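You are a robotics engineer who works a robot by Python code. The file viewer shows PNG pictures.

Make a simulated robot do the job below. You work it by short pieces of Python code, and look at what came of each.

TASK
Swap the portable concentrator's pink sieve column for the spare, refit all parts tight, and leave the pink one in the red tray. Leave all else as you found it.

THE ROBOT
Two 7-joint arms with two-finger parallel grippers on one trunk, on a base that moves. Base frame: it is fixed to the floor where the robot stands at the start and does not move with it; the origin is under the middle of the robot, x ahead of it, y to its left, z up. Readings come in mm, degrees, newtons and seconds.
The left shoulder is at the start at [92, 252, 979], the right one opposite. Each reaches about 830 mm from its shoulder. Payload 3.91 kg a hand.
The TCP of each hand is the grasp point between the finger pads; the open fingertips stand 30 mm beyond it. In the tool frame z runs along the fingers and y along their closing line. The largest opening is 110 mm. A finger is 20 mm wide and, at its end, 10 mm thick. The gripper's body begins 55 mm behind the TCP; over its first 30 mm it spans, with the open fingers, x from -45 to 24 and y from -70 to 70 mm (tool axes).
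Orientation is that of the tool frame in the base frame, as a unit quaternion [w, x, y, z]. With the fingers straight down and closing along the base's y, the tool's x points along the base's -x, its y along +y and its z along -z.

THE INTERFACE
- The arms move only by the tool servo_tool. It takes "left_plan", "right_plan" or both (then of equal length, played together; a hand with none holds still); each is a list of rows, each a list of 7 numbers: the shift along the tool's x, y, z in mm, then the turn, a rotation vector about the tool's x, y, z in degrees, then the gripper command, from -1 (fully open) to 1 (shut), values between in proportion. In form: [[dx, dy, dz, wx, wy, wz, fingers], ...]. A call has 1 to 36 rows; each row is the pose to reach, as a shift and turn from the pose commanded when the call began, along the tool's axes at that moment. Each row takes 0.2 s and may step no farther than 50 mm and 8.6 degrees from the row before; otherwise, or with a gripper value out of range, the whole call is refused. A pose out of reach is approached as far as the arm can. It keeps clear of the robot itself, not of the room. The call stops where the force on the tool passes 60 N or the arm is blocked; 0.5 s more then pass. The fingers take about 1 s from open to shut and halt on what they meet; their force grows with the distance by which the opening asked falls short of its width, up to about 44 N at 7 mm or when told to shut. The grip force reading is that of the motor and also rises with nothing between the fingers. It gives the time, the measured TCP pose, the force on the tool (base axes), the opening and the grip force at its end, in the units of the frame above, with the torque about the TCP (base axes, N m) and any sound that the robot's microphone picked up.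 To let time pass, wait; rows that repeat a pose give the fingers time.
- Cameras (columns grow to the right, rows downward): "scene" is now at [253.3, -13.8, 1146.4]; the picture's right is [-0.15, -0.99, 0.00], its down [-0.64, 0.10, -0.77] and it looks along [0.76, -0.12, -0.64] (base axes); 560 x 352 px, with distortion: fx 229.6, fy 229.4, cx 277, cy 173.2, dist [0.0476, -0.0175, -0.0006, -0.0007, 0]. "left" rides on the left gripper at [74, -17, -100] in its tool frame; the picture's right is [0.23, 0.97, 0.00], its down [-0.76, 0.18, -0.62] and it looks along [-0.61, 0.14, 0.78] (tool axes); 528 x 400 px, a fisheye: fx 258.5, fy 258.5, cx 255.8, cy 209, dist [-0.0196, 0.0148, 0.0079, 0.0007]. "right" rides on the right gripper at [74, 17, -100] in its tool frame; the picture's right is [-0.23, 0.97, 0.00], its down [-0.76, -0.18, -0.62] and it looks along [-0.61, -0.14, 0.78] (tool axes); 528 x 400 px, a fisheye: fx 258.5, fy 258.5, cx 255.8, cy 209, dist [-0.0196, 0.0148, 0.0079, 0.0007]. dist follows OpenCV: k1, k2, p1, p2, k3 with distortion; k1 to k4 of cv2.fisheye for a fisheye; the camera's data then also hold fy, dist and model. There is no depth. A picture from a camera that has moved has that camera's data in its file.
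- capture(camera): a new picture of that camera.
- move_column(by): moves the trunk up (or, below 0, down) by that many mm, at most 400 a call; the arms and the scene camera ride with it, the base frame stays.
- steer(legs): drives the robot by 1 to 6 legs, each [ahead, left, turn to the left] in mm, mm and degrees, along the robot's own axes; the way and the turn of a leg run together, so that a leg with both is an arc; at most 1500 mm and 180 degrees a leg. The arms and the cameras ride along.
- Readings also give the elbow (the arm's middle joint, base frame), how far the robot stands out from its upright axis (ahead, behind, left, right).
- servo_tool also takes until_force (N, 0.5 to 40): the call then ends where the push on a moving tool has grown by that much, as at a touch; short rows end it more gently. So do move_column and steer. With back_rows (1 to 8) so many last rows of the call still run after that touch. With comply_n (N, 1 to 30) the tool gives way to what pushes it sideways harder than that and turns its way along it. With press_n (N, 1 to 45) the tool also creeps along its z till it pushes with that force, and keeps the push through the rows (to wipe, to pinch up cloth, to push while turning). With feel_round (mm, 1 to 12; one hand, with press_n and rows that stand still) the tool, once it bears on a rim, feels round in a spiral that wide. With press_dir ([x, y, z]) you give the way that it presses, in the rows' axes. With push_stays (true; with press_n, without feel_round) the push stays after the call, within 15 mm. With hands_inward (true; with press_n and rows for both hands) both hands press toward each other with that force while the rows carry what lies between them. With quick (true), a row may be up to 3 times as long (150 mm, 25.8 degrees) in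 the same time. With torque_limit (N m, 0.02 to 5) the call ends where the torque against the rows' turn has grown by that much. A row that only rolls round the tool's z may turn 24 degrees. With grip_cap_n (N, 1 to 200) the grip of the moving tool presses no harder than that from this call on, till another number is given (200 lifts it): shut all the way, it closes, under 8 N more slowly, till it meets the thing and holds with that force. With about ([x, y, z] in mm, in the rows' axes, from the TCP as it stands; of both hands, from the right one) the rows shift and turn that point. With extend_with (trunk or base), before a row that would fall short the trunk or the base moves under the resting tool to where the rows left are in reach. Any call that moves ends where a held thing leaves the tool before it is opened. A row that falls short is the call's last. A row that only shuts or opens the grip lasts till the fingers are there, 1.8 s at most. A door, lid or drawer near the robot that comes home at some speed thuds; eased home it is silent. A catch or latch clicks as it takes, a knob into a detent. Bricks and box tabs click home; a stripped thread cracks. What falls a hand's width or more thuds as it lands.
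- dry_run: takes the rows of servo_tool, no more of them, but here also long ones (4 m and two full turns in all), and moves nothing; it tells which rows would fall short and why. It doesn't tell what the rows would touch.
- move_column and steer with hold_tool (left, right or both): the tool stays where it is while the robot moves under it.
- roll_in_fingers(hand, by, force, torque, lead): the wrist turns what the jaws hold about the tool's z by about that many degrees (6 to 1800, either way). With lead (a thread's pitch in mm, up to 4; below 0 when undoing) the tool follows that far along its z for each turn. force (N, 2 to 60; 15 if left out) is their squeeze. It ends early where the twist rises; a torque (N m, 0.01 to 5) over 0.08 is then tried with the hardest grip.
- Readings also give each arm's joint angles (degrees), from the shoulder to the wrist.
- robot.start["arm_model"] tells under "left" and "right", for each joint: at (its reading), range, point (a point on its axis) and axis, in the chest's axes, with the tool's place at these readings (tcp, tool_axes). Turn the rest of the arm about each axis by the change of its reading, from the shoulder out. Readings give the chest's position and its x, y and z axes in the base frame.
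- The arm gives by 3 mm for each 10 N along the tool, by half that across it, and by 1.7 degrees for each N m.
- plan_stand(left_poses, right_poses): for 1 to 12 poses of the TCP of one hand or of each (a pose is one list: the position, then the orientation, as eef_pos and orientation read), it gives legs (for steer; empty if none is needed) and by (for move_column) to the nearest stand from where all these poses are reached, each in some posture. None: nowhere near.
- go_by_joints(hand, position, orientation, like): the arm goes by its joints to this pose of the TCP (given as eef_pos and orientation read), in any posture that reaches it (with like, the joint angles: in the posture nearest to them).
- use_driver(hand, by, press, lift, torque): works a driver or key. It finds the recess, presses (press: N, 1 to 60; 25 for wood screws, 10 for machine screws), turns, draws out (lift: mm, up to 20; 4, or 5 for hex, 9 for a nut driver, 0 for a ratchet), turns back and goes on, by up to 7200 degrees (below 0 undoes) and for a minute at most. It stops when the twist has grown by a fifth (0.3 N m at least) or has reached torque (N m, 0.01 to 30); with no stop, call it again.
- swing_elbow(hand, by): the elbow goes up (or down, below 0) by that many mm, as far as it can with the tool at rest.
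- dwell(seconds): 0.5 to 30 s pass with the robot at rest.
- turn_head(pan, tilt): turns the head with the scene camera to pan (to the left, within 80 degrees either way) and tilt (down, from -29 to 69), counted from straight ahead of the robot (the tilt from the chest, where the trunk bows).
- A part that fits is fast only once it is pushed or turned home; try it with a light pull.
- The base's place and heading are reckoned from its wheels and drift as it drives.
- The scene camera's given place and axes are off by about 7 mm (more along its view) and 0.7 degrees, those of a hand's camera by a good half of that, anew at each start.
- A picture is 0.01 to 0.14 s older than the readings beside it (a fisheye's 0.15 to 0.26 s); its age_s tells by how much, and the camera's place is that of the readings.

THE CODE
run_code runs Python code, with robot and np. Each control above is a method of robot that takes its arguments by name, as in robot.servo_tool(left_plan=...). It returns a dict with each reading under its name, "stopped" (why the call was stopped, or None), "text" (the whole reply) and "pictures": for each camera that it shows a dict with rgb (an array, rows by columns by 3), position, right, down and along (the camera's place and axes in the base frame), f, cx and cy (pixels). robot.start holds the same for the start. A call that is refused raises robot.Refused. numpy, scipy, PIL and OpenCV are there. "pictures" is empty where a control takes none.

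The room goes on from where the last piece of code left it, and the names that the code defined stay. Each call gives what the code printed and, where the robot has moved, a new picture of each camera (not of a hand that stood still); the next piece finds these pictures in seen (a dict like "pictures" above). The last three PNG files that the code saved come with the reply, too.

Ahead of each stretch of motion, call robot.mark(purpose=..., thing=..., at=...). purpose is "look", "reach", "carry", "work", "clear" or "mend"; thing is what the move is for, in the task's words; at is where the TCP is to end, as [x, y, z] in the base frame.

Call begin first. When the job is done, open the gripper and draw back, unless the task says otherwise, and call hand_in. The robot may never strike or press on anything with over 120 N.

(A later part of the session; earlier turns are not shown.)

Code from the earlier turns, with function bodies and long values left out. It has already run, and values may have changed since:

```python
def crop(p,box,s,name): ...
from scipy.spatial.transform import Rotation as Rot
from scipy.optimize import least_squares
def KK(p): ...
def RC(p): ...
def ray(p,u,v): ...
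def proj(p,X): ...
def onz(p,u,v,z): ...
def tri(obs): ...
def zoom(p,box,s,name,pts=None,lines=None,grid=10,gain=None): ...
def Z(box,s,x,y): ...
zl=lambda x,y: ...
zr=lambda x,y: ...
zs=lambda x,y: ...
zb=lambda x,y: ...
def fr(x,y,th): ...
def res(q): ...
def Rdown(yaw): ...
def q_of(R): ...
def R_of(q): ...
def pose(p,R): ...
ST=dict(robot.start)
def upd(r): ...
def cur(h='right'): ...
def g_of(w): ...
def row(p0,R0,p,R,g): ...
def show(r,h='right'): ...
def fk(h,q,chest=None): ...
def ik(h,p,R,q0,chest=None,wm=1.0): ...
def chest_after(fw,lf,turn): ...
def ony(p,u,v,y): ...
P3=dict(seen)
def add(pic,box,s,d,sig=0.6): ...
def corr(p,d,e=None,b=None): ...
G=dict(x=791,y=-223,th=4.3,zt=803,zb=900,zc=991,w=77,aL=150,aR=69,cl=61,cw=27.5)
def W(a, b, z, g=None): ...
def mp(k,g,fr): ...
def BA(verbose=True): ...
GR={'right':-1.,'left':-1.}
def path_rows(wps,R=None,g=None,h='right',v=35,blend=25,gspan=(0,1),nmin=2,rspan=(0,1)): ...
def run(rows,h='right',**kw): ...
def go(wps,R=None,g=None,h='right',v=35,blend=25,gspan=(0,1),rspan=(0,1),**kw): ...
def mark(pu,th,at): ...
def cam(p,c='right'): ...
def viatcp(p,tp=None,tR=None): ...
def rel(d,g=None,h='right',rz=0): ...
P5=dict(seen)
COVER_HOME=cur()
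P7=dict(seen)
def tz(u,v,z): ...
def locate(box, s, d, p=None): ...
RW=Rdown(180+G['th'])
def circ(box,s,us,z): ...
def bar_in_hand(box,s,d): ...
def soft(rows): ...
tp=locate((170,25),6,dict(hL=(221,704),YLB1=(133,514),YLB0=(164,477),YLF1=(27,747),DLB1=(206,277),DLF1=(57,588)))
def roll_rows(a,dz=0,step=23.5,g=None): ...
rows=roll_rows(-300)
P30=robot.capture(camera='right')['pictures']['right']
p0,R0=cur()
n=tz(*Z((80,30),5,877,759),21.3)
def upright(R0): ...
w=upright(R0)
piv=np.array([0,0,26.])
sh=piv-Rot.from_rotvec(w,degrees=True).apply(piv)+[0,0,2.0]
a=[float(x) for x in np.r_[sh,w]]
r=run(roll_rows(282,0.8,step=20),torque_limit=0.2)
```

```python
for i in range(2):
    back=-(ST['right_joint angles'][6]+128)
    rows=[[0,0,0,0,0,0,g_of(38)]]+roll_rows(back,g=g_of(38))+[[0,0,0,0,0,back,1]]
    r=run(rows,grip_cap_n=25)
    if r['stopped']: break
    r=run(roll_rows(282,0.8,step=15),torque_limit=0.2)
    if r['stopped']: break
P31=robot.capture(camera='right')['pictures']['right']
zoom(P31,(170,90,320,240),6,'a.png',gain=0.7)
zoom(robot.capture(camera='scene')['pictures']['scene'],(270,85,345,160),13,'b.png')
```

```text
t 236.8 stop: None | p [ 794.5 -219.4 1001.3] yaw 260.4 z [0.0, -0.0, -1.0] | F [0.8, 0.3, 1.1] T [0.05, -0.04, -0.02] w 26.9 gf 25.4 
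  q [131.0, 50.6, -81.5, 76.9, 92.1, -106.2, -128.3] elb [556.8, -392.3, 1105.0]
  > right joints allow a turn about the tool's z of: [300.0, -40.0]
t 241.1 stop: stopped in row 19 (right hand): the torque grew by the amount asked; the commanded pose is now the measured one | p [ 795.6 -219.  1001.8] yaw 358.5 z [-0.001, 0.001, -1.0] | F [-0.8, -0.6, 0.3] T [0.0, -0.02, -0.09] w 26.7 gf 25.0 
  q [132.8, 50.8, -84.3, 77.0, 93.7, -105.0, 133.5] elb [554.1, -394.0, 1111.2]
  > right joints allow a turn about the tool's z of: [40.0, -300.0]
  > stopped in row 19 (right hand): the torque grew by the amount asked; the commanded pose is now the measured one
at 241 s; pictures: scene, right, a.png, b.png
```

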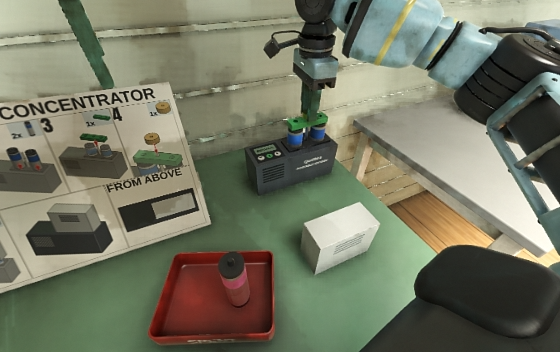

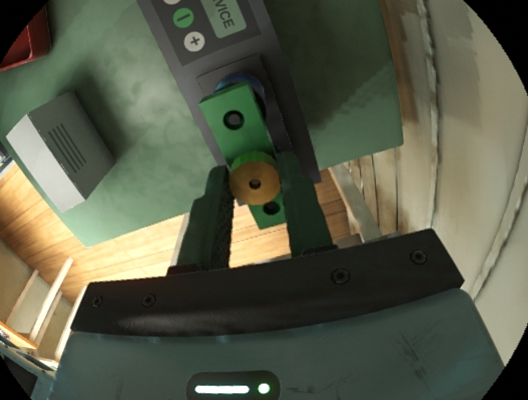

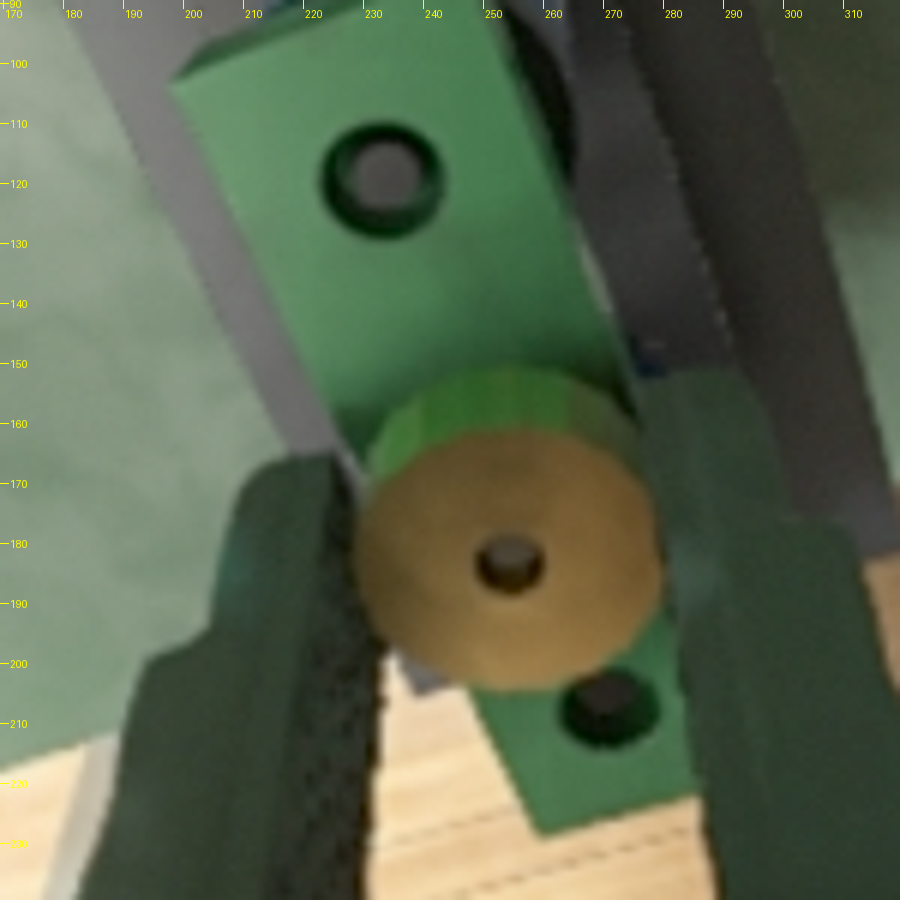

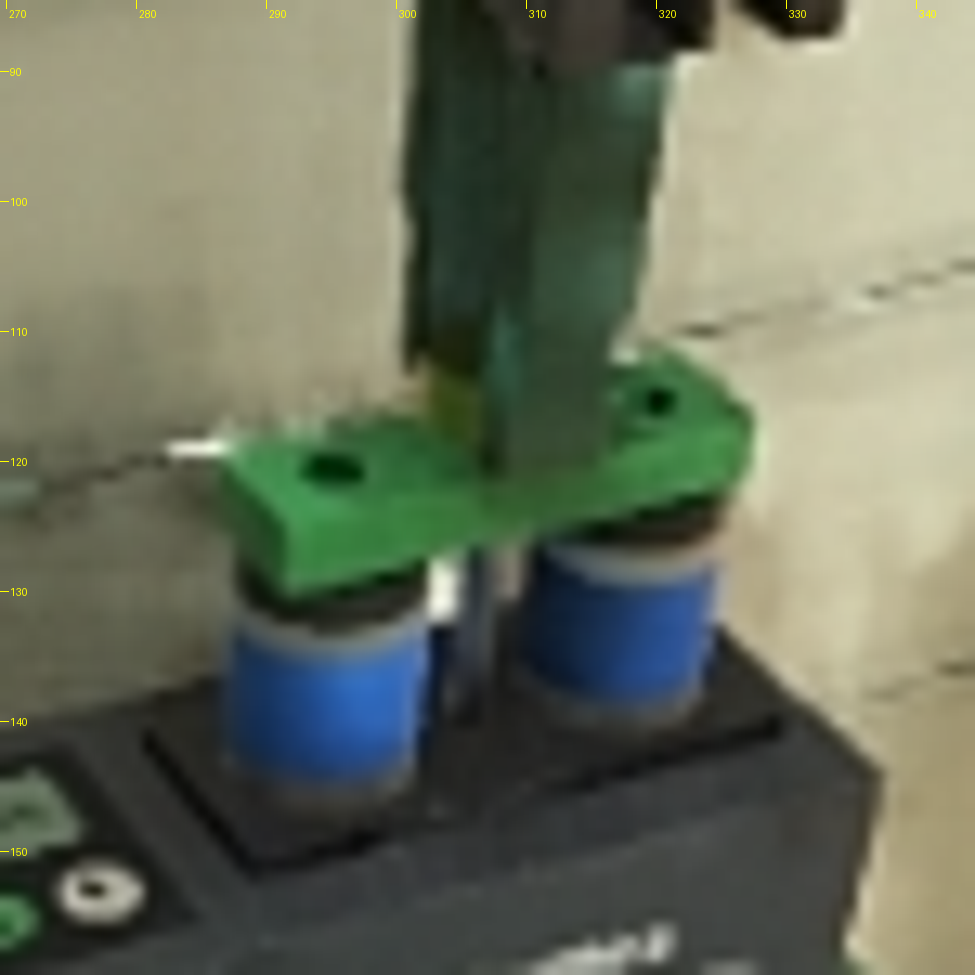

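```python
r=run([[0,0,0,0,0,a,1] for a in (1,2.5,4,5.5,7,8.5,10)],torque_limit=0.45,grip_cap_n=200)
S32=robot.capture(camera='scene')['pictures']['scene']
zoom(S32,(235,90,375,225),7,'a.png');zoom(P3['scene'],(235,90,375,225),7,'b.png')
```

```text
t 244.1 stop: stopped in row 7 (right hand): the torque grew by the amount asked; the commanded pose is now the measured one | p [ 795.6 -218.9 1001.8] yaw 351.0 z [-0.002, -0.001, -1.0] | F [0.2, 0.8, 0.8] T [-0.02, -0.03, -0.11] w 26.4 gf 42.6 
  q [132.5, 50.8, -83.8, 77.1, 93.3, -105.3, 141.1] elb [556.8, -395.2, 1108.2]
  > right joints allow a turn about the tool's z of: [30.0, -310.0]
  > stopped in row 7 (right hand): the torque grew by the amount asked; the commanded pose is now the measured one
at 244 s; pictures: scene, right, a.png, b.png
```

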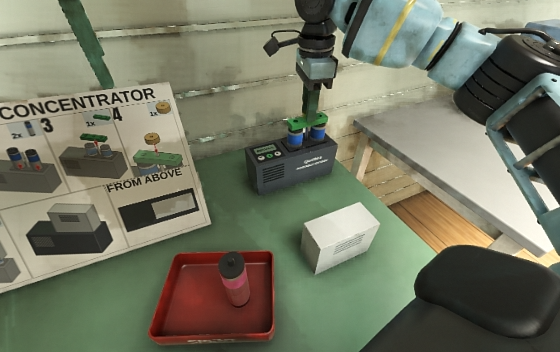

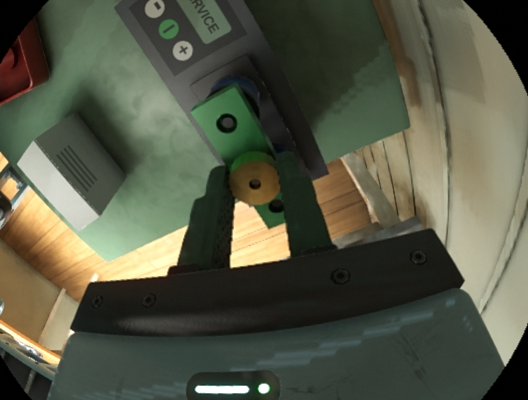

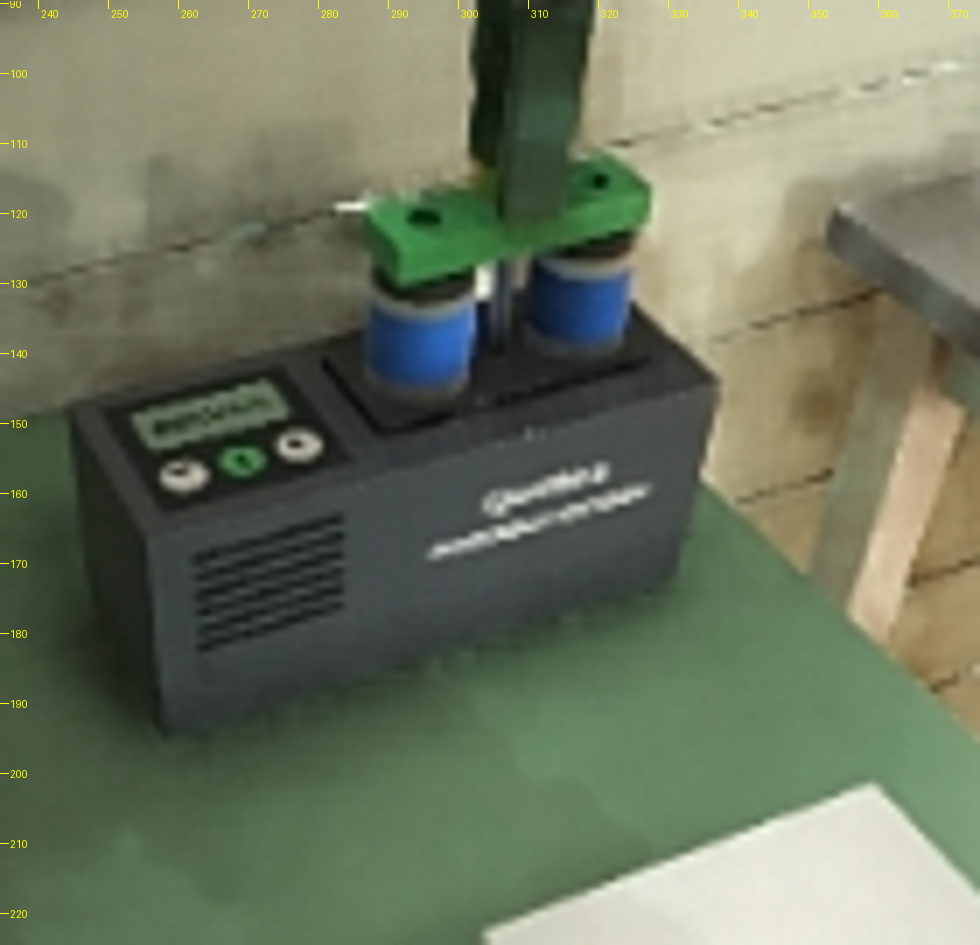

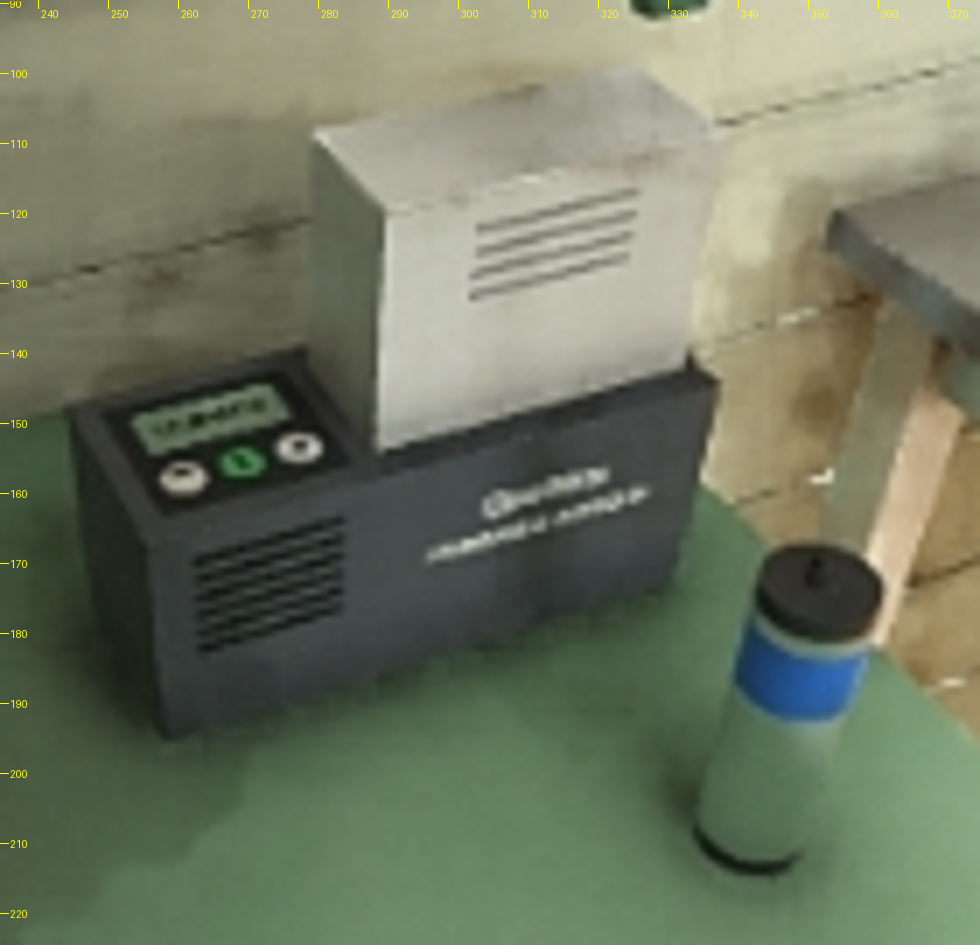

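```python
r=run([rel([0,0,1.5]),rel([0,0,3])])
p0,R0=cur()
mark('clear',"thumb nut",p0+[0,0,40])
r=run([rel([0,0,-2]),rel([0,0,-2],g_of(44))])
p0,R0=cur();CG=np.array([551.0,-180.2,884.0])
def with_roll(rows,R0,Rt,sign,span):
    # long way round about the tool's z
    rv=Rot.from_matrix(R0.T@Rt).as_euler('ZYX',degrees=True);a=rv[0] if np.sign(rv[0])==sign else rv[0]+sign*360;out=[];n=len(rows)
    for i,rw in enumerate(rows):
        t=np.clip(((i+1)/n-span[0])/(span[1]-span[0]),0,1);out.append(list(rw[:3])+[0,0,float(a*t),rw[6]])
    return out
rows=with_roll(soft(path_rows([p0+[0,0,55],CG+[0,0,130],CG],None,g_of(78),v=30,blend=45,gspan=(0.2,0.7))),R0,RW,-1,(0.1,0.7))
print(len(rows),robot.dry_run(right_plan=rows)['text'],[round(float((p0+R0@np.array(a[:3]))[2])) for a in rows],[round(a[5]) for a in rows])
mark('reach',"concentrator's cover",CG)
try: r=run(rows)
except robot.Refused as e: print('refused',e)
```

```text
t 244.8 stop: None | p [ 795.6 -218.9 1001.8] yaw 351.1 z [-0.003, -0.003, -1.0] | F [-1.1, 0.7, -4.6] T [0.02, -0.05, -0.02] w 26.4 gf 42.5 
  q [132.5, 50.7, -83.8, 77.1, 93.3, -105.4, 141.1] elb [556.8, -395.2, 1108.2]
  > right joints allow a turn about the tool's z of: [30.0, -310.0]
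t 245.5 stop: None | p [ 795.8 -218.1 1003.7] yaw 351.1 z [-0.002, -0.001, -1.0] | F [0.1, 0.2, 0.6] T [0.0, 0.04, -0.03] w 44.5 gf 0.0 
  q [132.6, 50.7, -83.7, 76.9, 93.3, -105.5, 141.0] elb [556.3, -392.1, 1107.6]
  > right joints allow a turn about the tool's z of: [30.0, -310.0]
17 every row is in reach [1013, 1033, 1054, 1051, 1045, 1040, 1035, 1030, 1025, 1018, 1000, 972, 943, 913, 894, 885, 884] [0, -6, -25, -44, -63, -82, -101, -120, -139, -158, -177, -194, -194, -194, -194, -194, -194]
refused row 3 steps farther than a row can; nothing moved
at 246 s; pictures: scene, right
```

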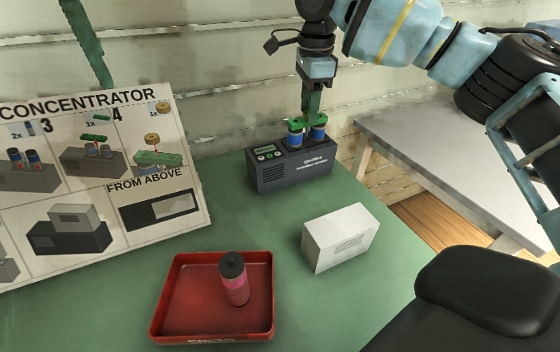

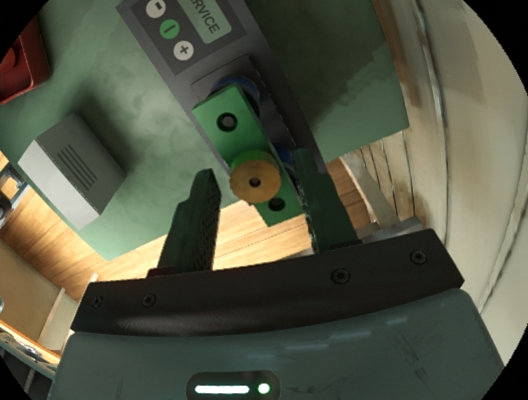

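```python
rows=with_roll(soft(path_rows([p0+[0,0,55],CG+[0,0,130],CG],None,g_of(78),v=14.5,blend=45,gspan=(0.2,0.7))),R0,RW,-1,(0.0,0.76))
print(len(rows),robot.dry_run(right_plan=rows)['text'],[(round(float((p0+R0@np.array(a[:3]))[2])),round(a[5])) for a in rows])
assert all(abs(a[5]-rows[-1][5])<1 for a in rows if (p0+R0@np.array(a[:3]))[2]<940)
mark('reach',"concentrator's cover",CG)
r=run(rows)
P33=robot.capture(camera='right')['pictures']['right']
zoom(P33,(130,20,340,280),4.5,'a.png');zoom(P7['right'],(130,20,340,280),4.5,'b.png')
```

```text
32 every row is in reach [(1008, -8), (1018, -16), (1032, -24), (1046, -32), (1054, -40), (1054, -48), (1051, -56), (1049, -64), (1046, -72), (1044, -80), (1041, -88), (1039, -96), (1036, -104), (1034, -112), (1031, -120), (1029, -128), (1026, -136), (1023, -144), (1021, -152), (1016, -160), (1008, -168), (996, -176), (983, -184), (969, -192), (955, -194), (941, -194), (926, -194), (912, -194), (898, -194), (889, -194), (885, -194), (884, -194)]
t 252.2 stop: None | p [ 550.2 -179.7  882. ] yaw 185.1 z [0.003, 0.0, -1.0] | F [0.5, -0.6, -0.4] T [-0.01, -0.01, -0.01] w 78.5 gf 0.1 
  q [120.4, 70.7, -86.0, 139.0, 91.2, -92.0, -11.9] elb [485.3, -479.6, 1060.7]
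  > right joints allow a turn about the tool's z of: [180.0, -160.0]
at 252 s; pictures: scene, right, a.png, b.png
```

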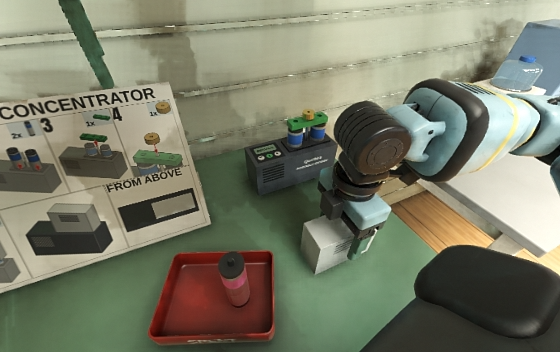

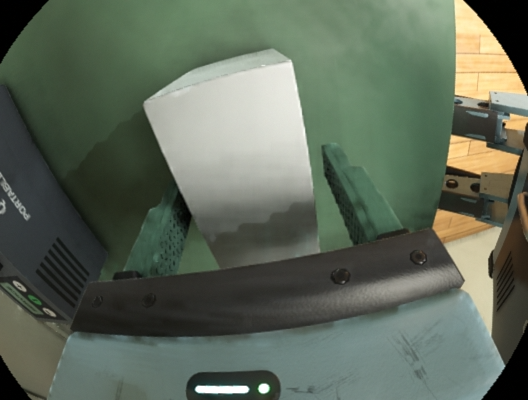

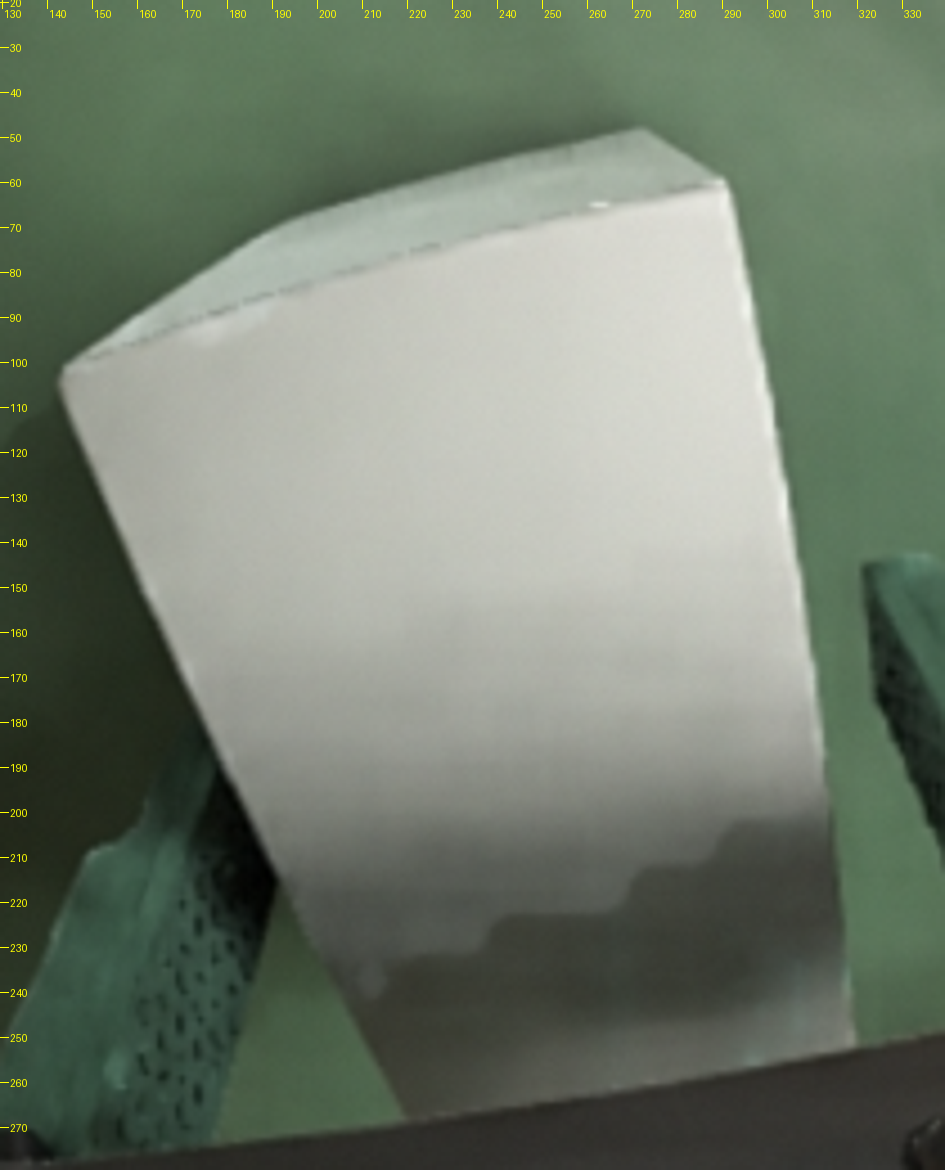

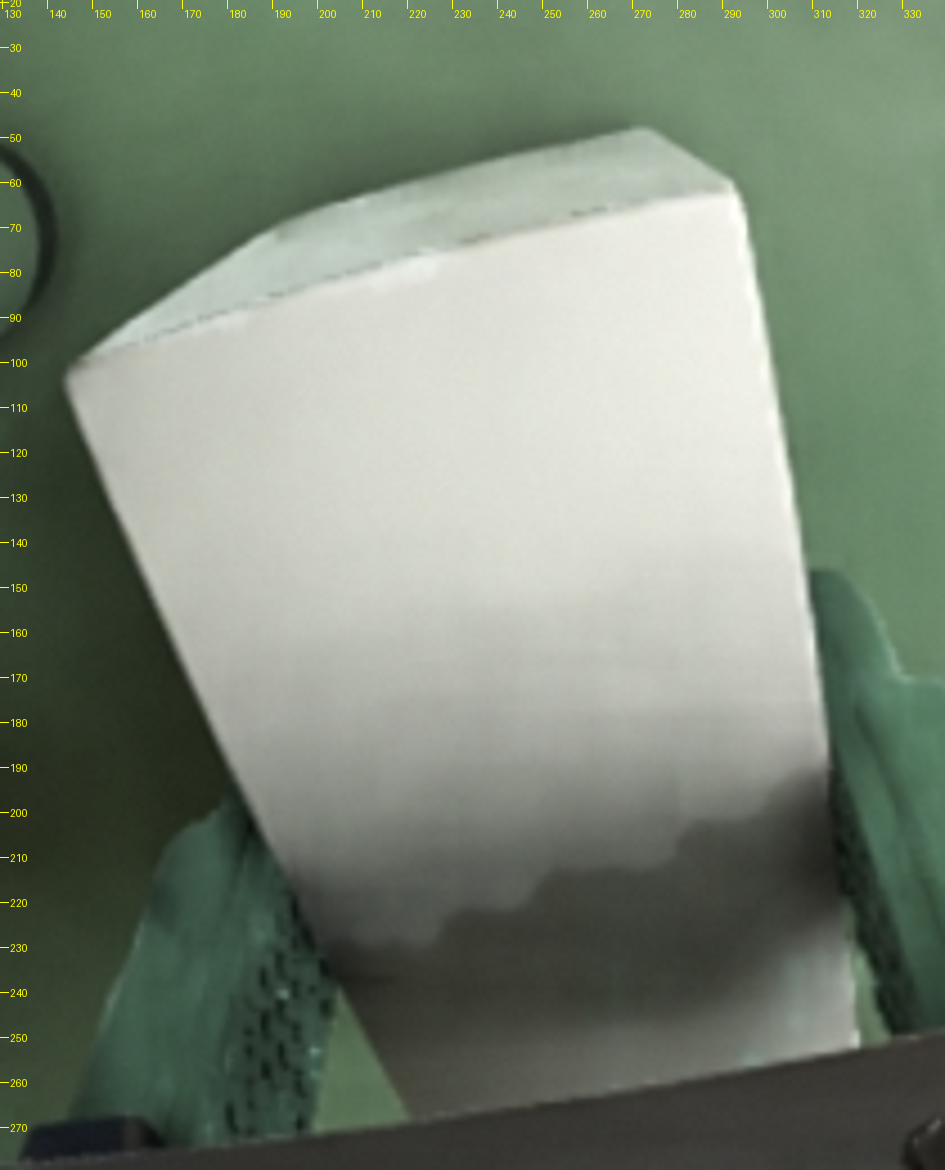

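```python
r=run([rel([0.3,0,0],g_of(66)),rel([0.3,0,0],1)],grip_cap_n=200)
p0,R0=cur();H=np.array([794.7,-218.3,982.4])
if r['stopped'] is None and 53<r['right_gripper_width']<58:
    mark('carry',"concentrator's cover",H)
    rows=path_rows([p0+[0,0,130],(680,-205,1098),H+[0,0,116],H+[0,0,94]],COVER_HOME[1],v=34,blend=45)
    print(robot.dry_run(right_plan=rows)['text'])
    r=run(rows)
    e=cur()[0]-H
    if r['stopped'] is None and np.linalg.norm(e[:2])<4 and abs(cur()[1][2,2])>0.9998:
        r=run(soft(path_rows([H+[0,0,80],H+[0,0,14]],COVER_HOME[1],v=15)))
P34=robot.capture(camera='right')['pictures']['right']
zoom(P34,(130,20,330,130),6,'a.png',gain=0.7);zoom(P5['right'],(130,20,330,130),6,'b.png',gain=0.7)
zoom(robot.capture(camera='scene')['pictures']['scene'],(265,85,350,165),11,'c.png')
```

```text
t 253.5 stop: None | p [ 550.2 -179.8  881.9] yaw 185.1 z [0.003, 0.0, -1.0] | F [0.2, 0.0, 0.7] T [0.08, 0.01, 0.03] w 55.6 gf 43.8 
  q [120.4, 70.7, -86.0, 138.9, 91.2, -92.0, -11.9] elb [485.3, -479.6, 1060.7]
  > right joints allow a turn about the tool's z of: [180.0, -160.0]
every row is in reach
t 256.9 stop: None | p [ 794.6 -218.1 1077.5] yaw 185.4 z [-0.003, -0.0, -1.0] | F [0.0, 0.3, -0.6] T [0.03, 0.02, 0.02] w 55.6 gf 44.0 
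  q [145.2, 46.4, -92.0, 69.1, 100.0, -109.5, -56.5] elb [554.7, -376.2, 1159.8]
  > right joints allow a turn about the tool's z of: [230.0, -110.0]
t 259.0 stop: None | p [ 795.5 -217.7  995.8] yaw 185.5 z [-0.005, 0.007, -1.0] | F [0.8, 0.2, -0.8] T [0.0, -0.02, 0.03] w 55.6 gf 44.2 
  q [138.1, 50.9, -94.0, 77.2, 98.4, -100.2, -53.9] elb [550.3, -398.3, 1127.8]
  > right joints allow a turn about the tool's z of: [230.0, -110.0]
at 259 s; pictures: scene, right, a.png, b.png, c.png
```

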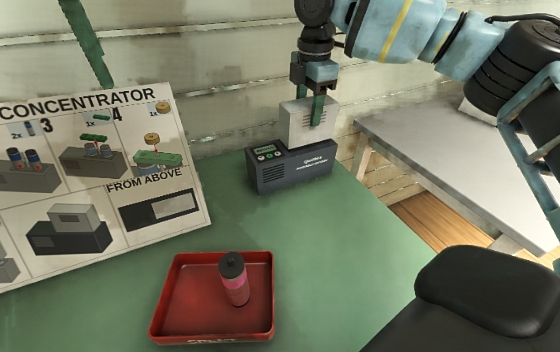

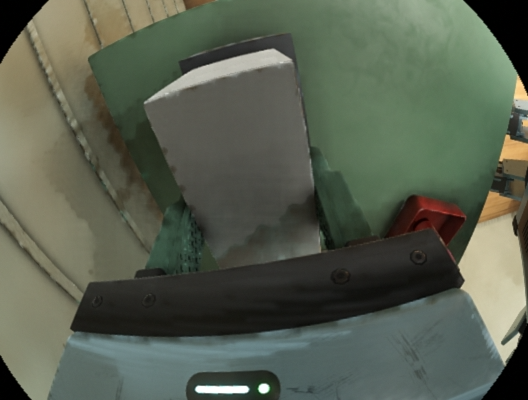

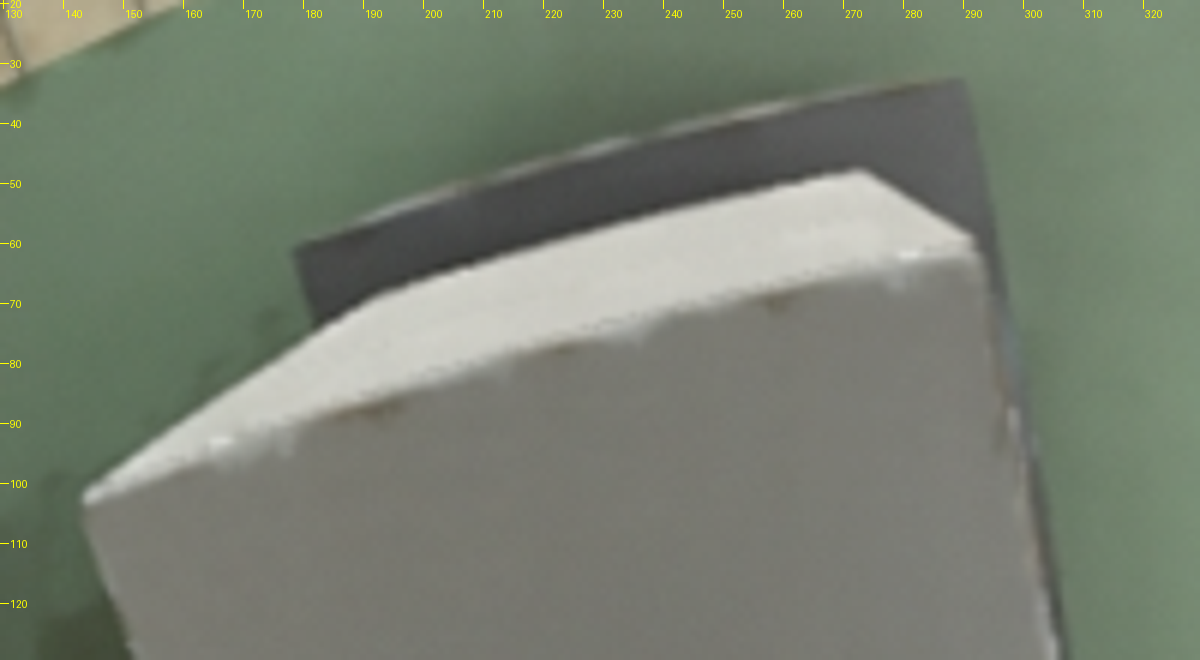

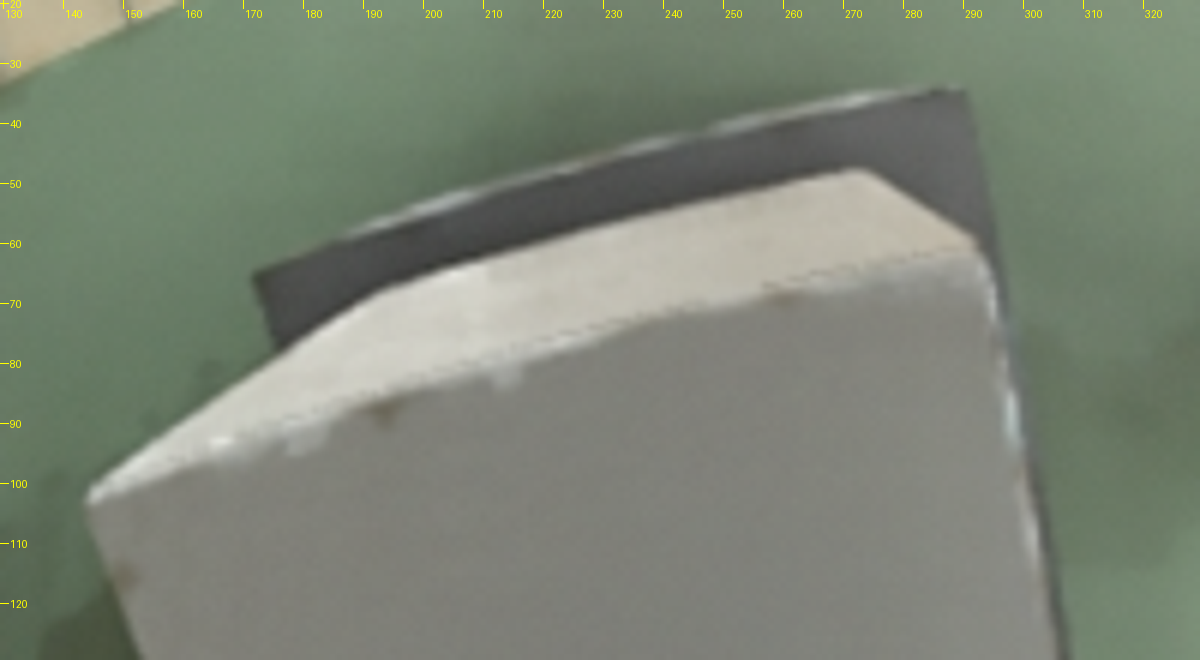

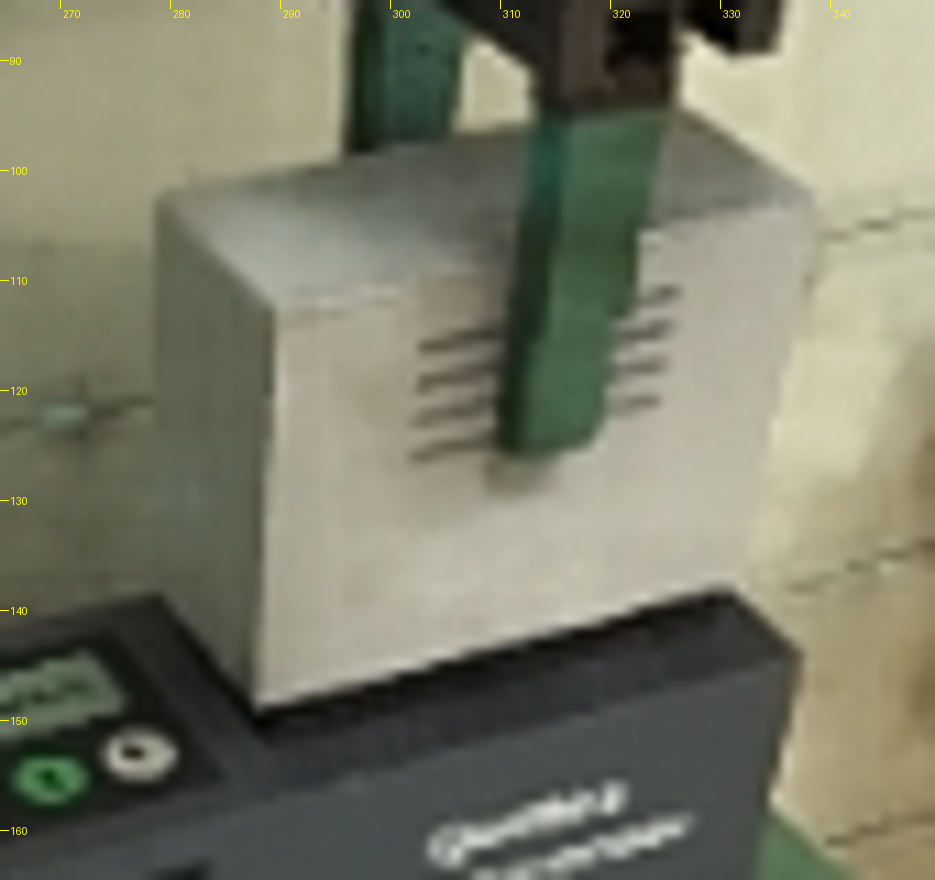

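```python
def corners(us):
    f=lambda z:np.array([tz(*Z((130,20),6,*u),z) for u in us])
    z=least_squares(lambda z:np.linalg.norm(np.diff(f(z[0]),axis=0))-G['w'],[85]).x[0];X=f(z);d=X[0]-X[1]
    return X.mean(0),np.degrees(np.arctan2(d[0],d[1]))
c5=corners([(968,88),(249,274)]);c34=corners([(966,77),(290,249)]);print(c5,c34,c34[0]-c5[0])
p0,R0=cur();print('tilt',Rot.from_matrix(R0.T@COVER_HOME[1]).as_rotvec(degrees=True),'foot offset by reading (tool)',R0.T@(COVER_HOME[0]+COVER_HOME[1]@[0,0,83]-p0-R0@[0,0,83]))
print(Rot.from_matrix(RC(P34)@RC(P5['right']).T).as_rotvec(degrees=True),Rot.from_matrix(R0@COVER_HOME[1].T).as_rotvec(degrees=True))
```

```text
(array([69.31, -0.3 , 83.28]), np.float64(-0.11130191143643167)) (array([70.33,  1.52, 96.1 ]), np.float64(-0.030265136197059745)) [ 1.02  1.82 12.82]
tilt [0.23 0.25 0.08] foot offset by reading (tool) [ 1.18  0.59 13.4 ]
[0.13 0.14 0.17] [0.23 0.25 0.09]
at 259 s; pictures: none, as the robot has not moved
```

```python
w=np.array([0.2,0.2,0.05]);piv=np.array([0,0,83.]);sh=piv-Rot.from_rotvec(w,degrees=True).apply(piv)+[1.05,1.4,0]
mark('work',"concentrator's cover",H)
r=run([[float(sh[0]),float(sh[1]),z,*w.tolist(),1] for z in (1,3,5,7,9,11,13,15,17,19)],until_force=12)
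P35=robot.capture(camera='right')['pictures']['right']
zoom(P35,(130,20,330,130),6,'a.png',gain=0.7)
zoom(robot.capture(camera='scene')['pictures']['scene'],(265,85,350,165),11,'c.png')
```

```text
t 261.7 stop: stopped in row 10 (right hand): the force on the tool changed by as much as was asked; the commanded pose now lies on the row's line, as far along as the tool got | p [ 794.3 -218.   981.9] yaw 185.5 z [-0.0, 0.003, -1.0] | F [1.9, 2.4, 0.3] T [0.11, 0.11, 0.0] w 55.6 gf 43.6 
  q [136.8, 51.6, -93.9, 78.7, 97.3, -99.1, -53.2] elb [549.3, -402.1, 1118.6]
  > right joints allow a turn about the tool's z of: [220.0, -120.0]
  > heard: snap
  > stopped in row 10 (right hand): the force on the tool changed by as much as was asked; the commanded pose now lies on the row's line, as far along as the tool got
at 262 s; pictures: scene, right, a.png, c.png
```

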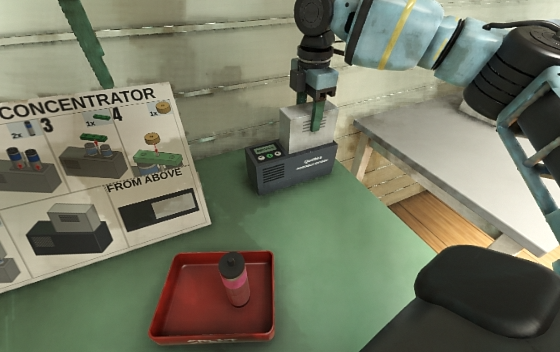

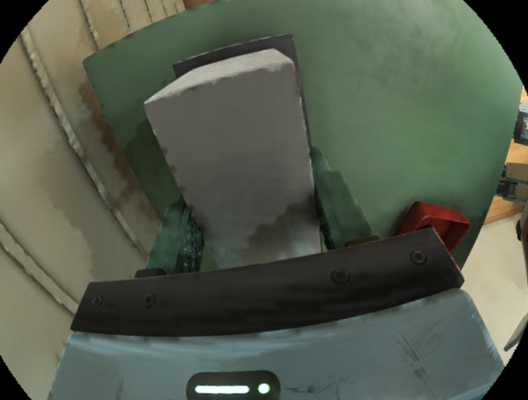

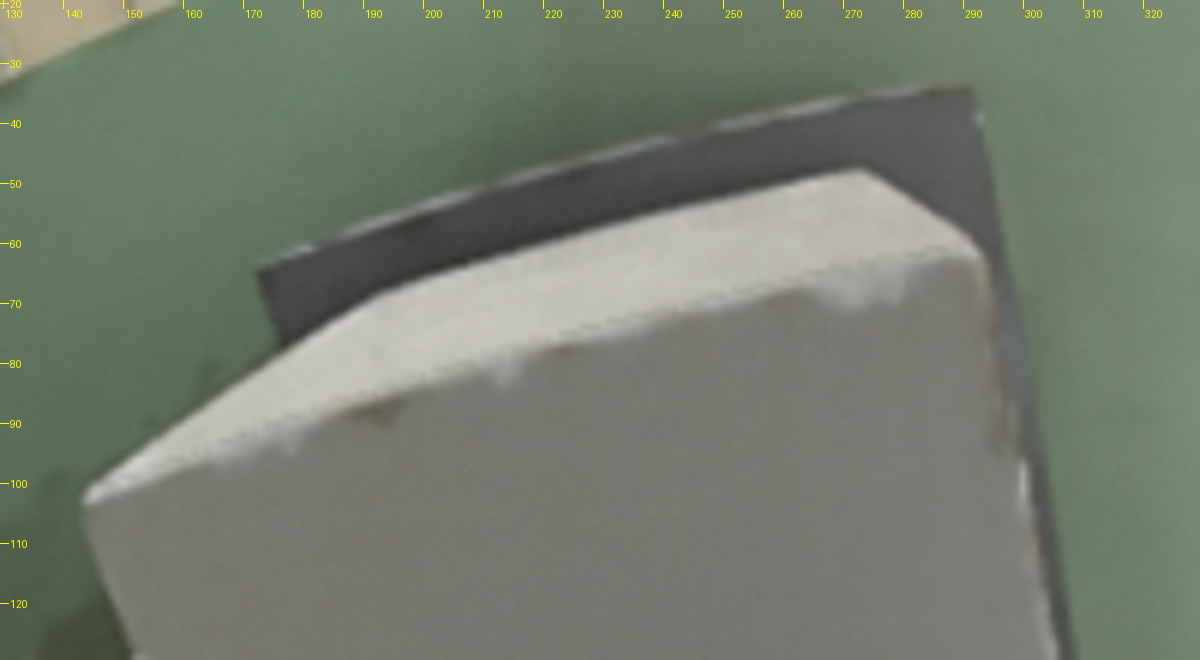

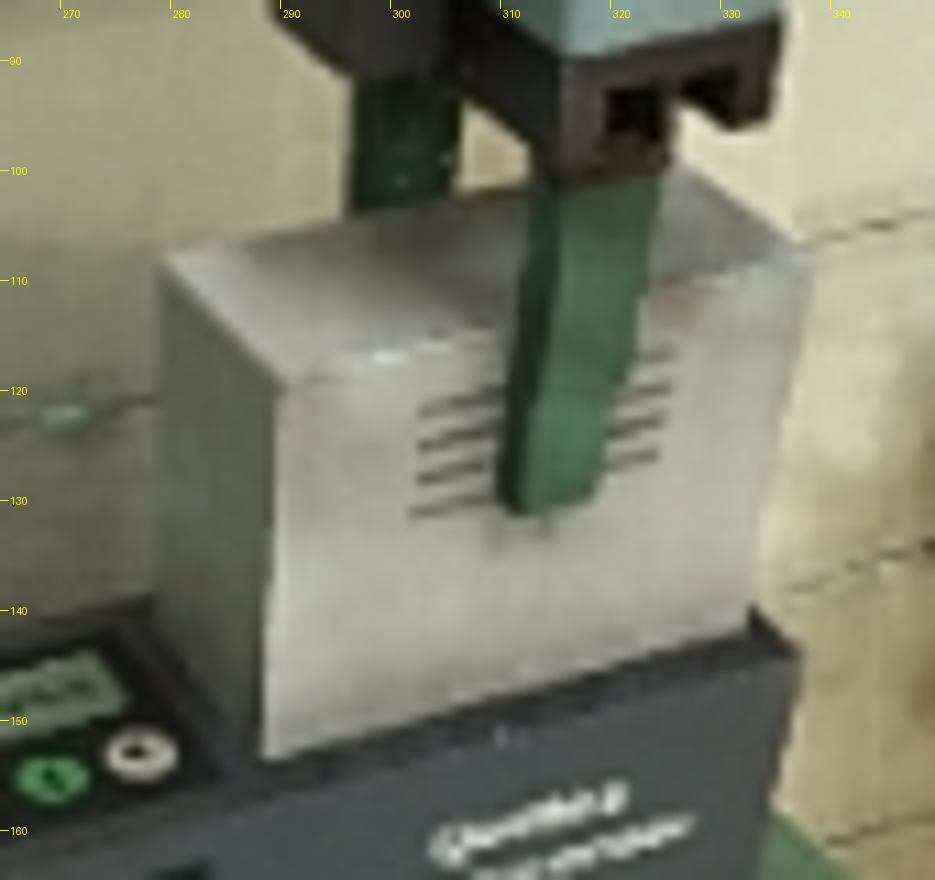

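```python
r=run([rel([0.2,0.2,1.2]),rel([0.2,0.2,2.4]),rel([0.2,0.2,2.4])])
```

```text
t 262.4 stop: None | p [ 794.1 -218.   982. ] yaw 185.5 z [0.001, 0.001, -1.0] | F [3.3, 3.3, -2.8] T [-0.01, 0.0, -0.04] w 55.6 gf 44.3 
  q [136.8, 51.7, -93.8, 78.9, 97.3, -99.1, -53.0] elb [549.3, -402.1, 1118.6]
  > right joints allow a turn about the tool's z of: [220.0, -120.0]
at 262 s; pictures: scene
```

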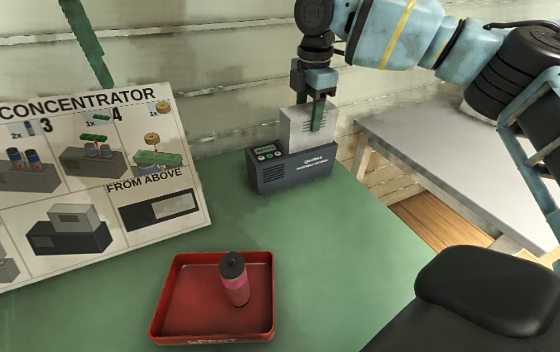

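```python
p0,R0=cur();E=np.array([690,-270,1085.])
mark('clear',"concentrator's cover",E)
r=run([rel([0.3,0.3,-3]),rel([0.3,0.3,-3],g_of(80))])
if 'heard' not in r['text']:
    r=run(soft(path_rows([p0+[0,0,90],E],RW,-1,v=30,blend=30,gspan=(0,0.6))))
Sf=robot.capture(camera='scene')['pictures']['scene']
zoom(Sf,(235,90,375,225),7,'a.png');zoom(Sf,(140,230,300,352),6,'b.png')
zoom(robot.capture(camera='left')['pictures']['left'],(0,0,200,160),6,'c.png')
```

```text
t 263.2 stop: None | p [ 793.9 -218.3  981.7] yaw 185.5 z [0.001, 0.001, -1.0] | F [-0.3, 1.1, -0.7] T [0.02, 0.0, 0.02] w 79.5 gf 0.0 
  q [136.7, 51.7, -93.8, 78.8, 97.3, -99.1, -53.1] elb [549.3, -402.1, 1118.6]
  > right joints allow a turn about the tool's z of: [220.0, -120.0]
t 265.5 stop: None | p [ 690.8 -269.8 1084.5] yaw 185.4 z [0.004, 0.002, -1.0] | F [-0.1, -0.1, 0.0] T [-0.02, 0.0, 0.01] w 108.6 gf 0.1 
  q [149.1, 65.1, -88.3, 96.7, 105.2, -114.1, -45.5] elb [492.2, -464.6, 1143.2]
  > right joints allow a turn about the tool's z of: [220.0, -120.0]
at 265 s; pictures: scene, right, a.png, b.png, c.png
```

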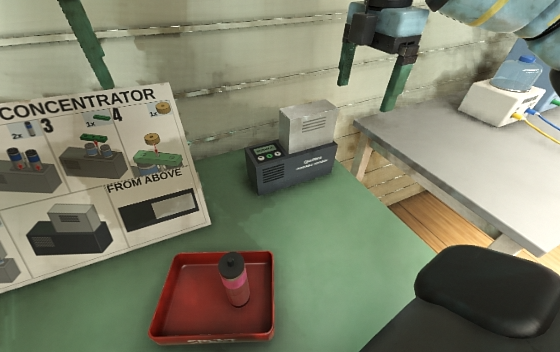

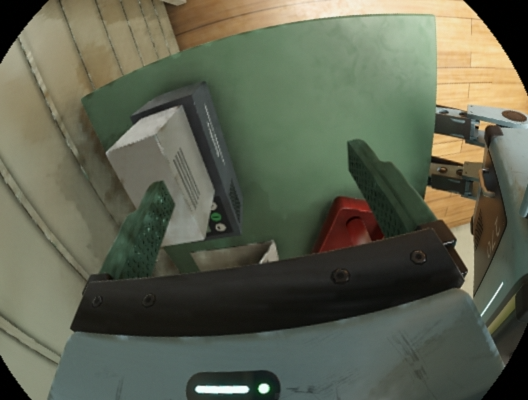

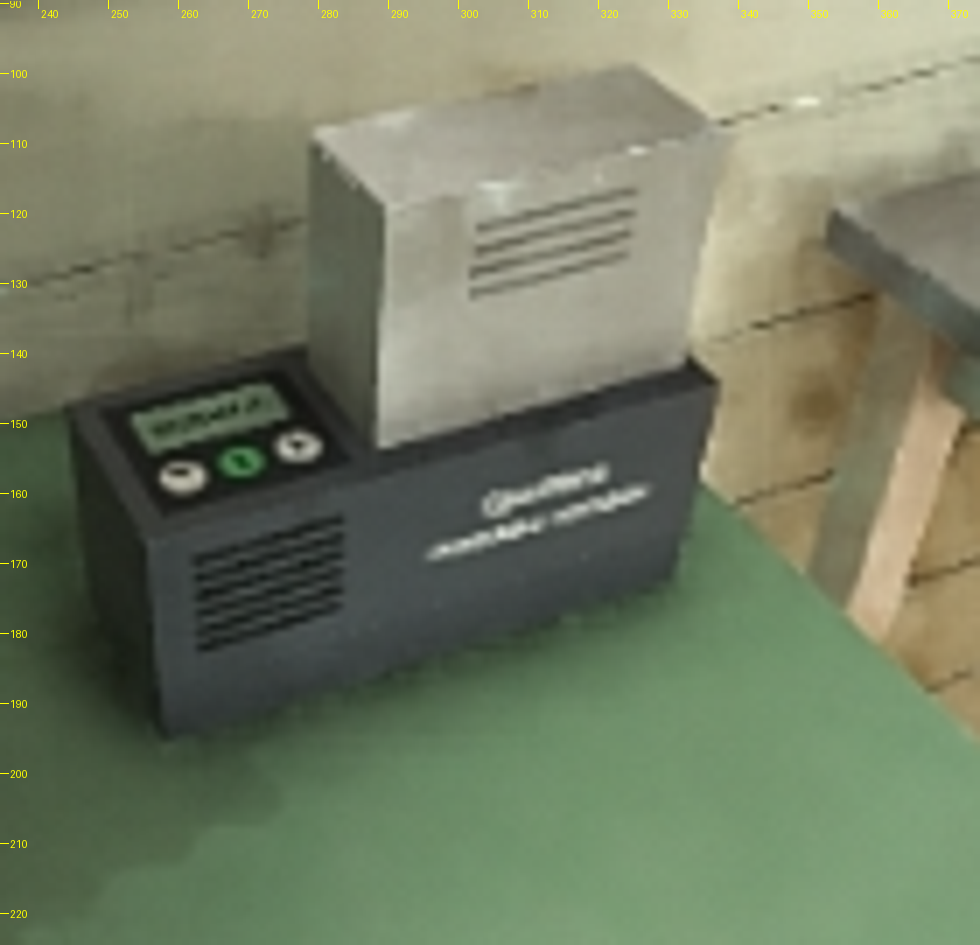

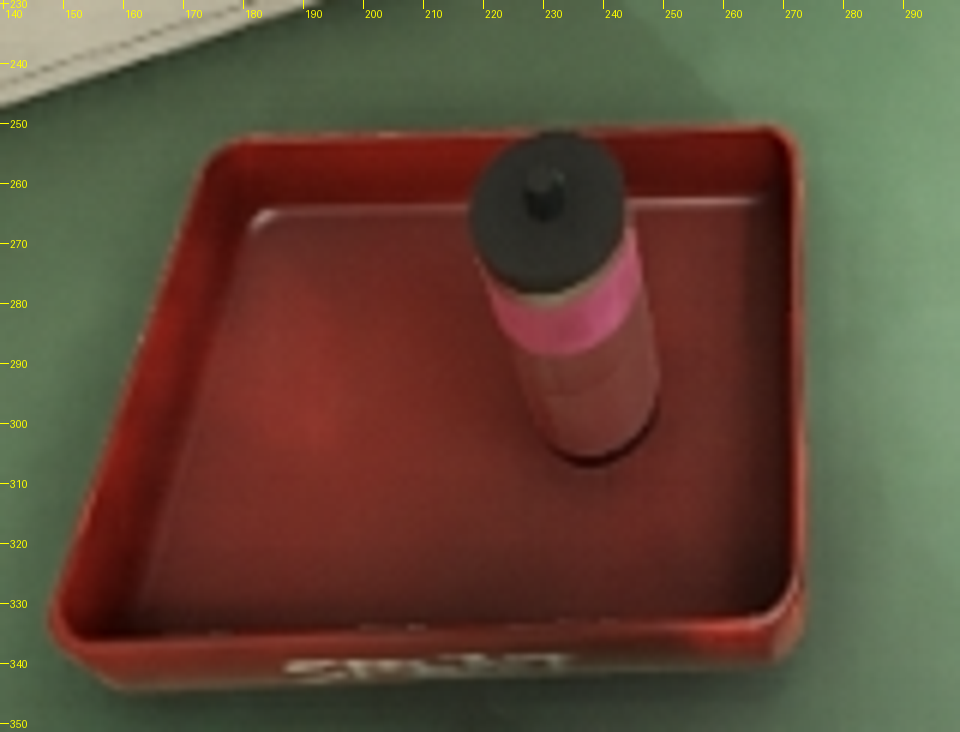

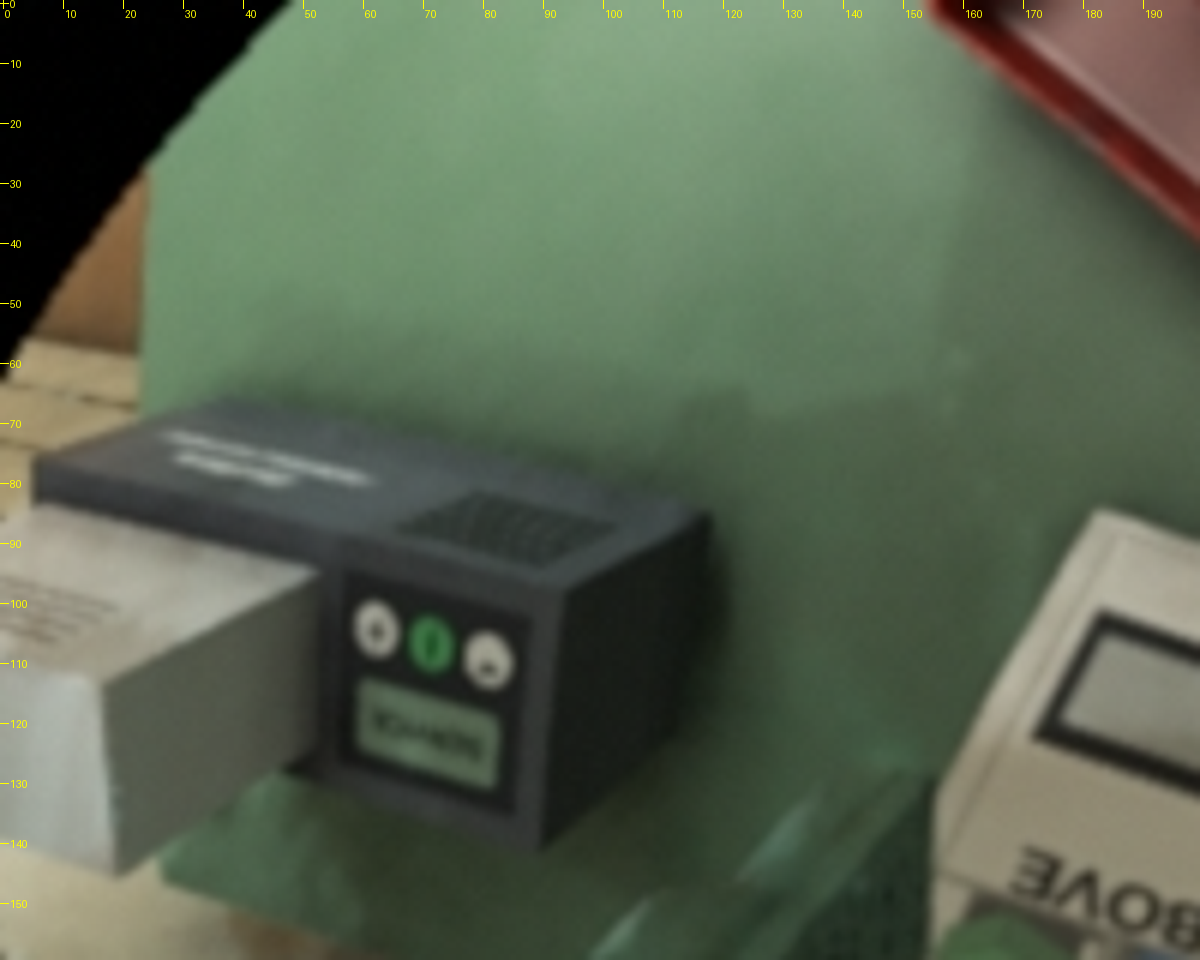

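Request:
hand_in()

```text
Handed in.
```

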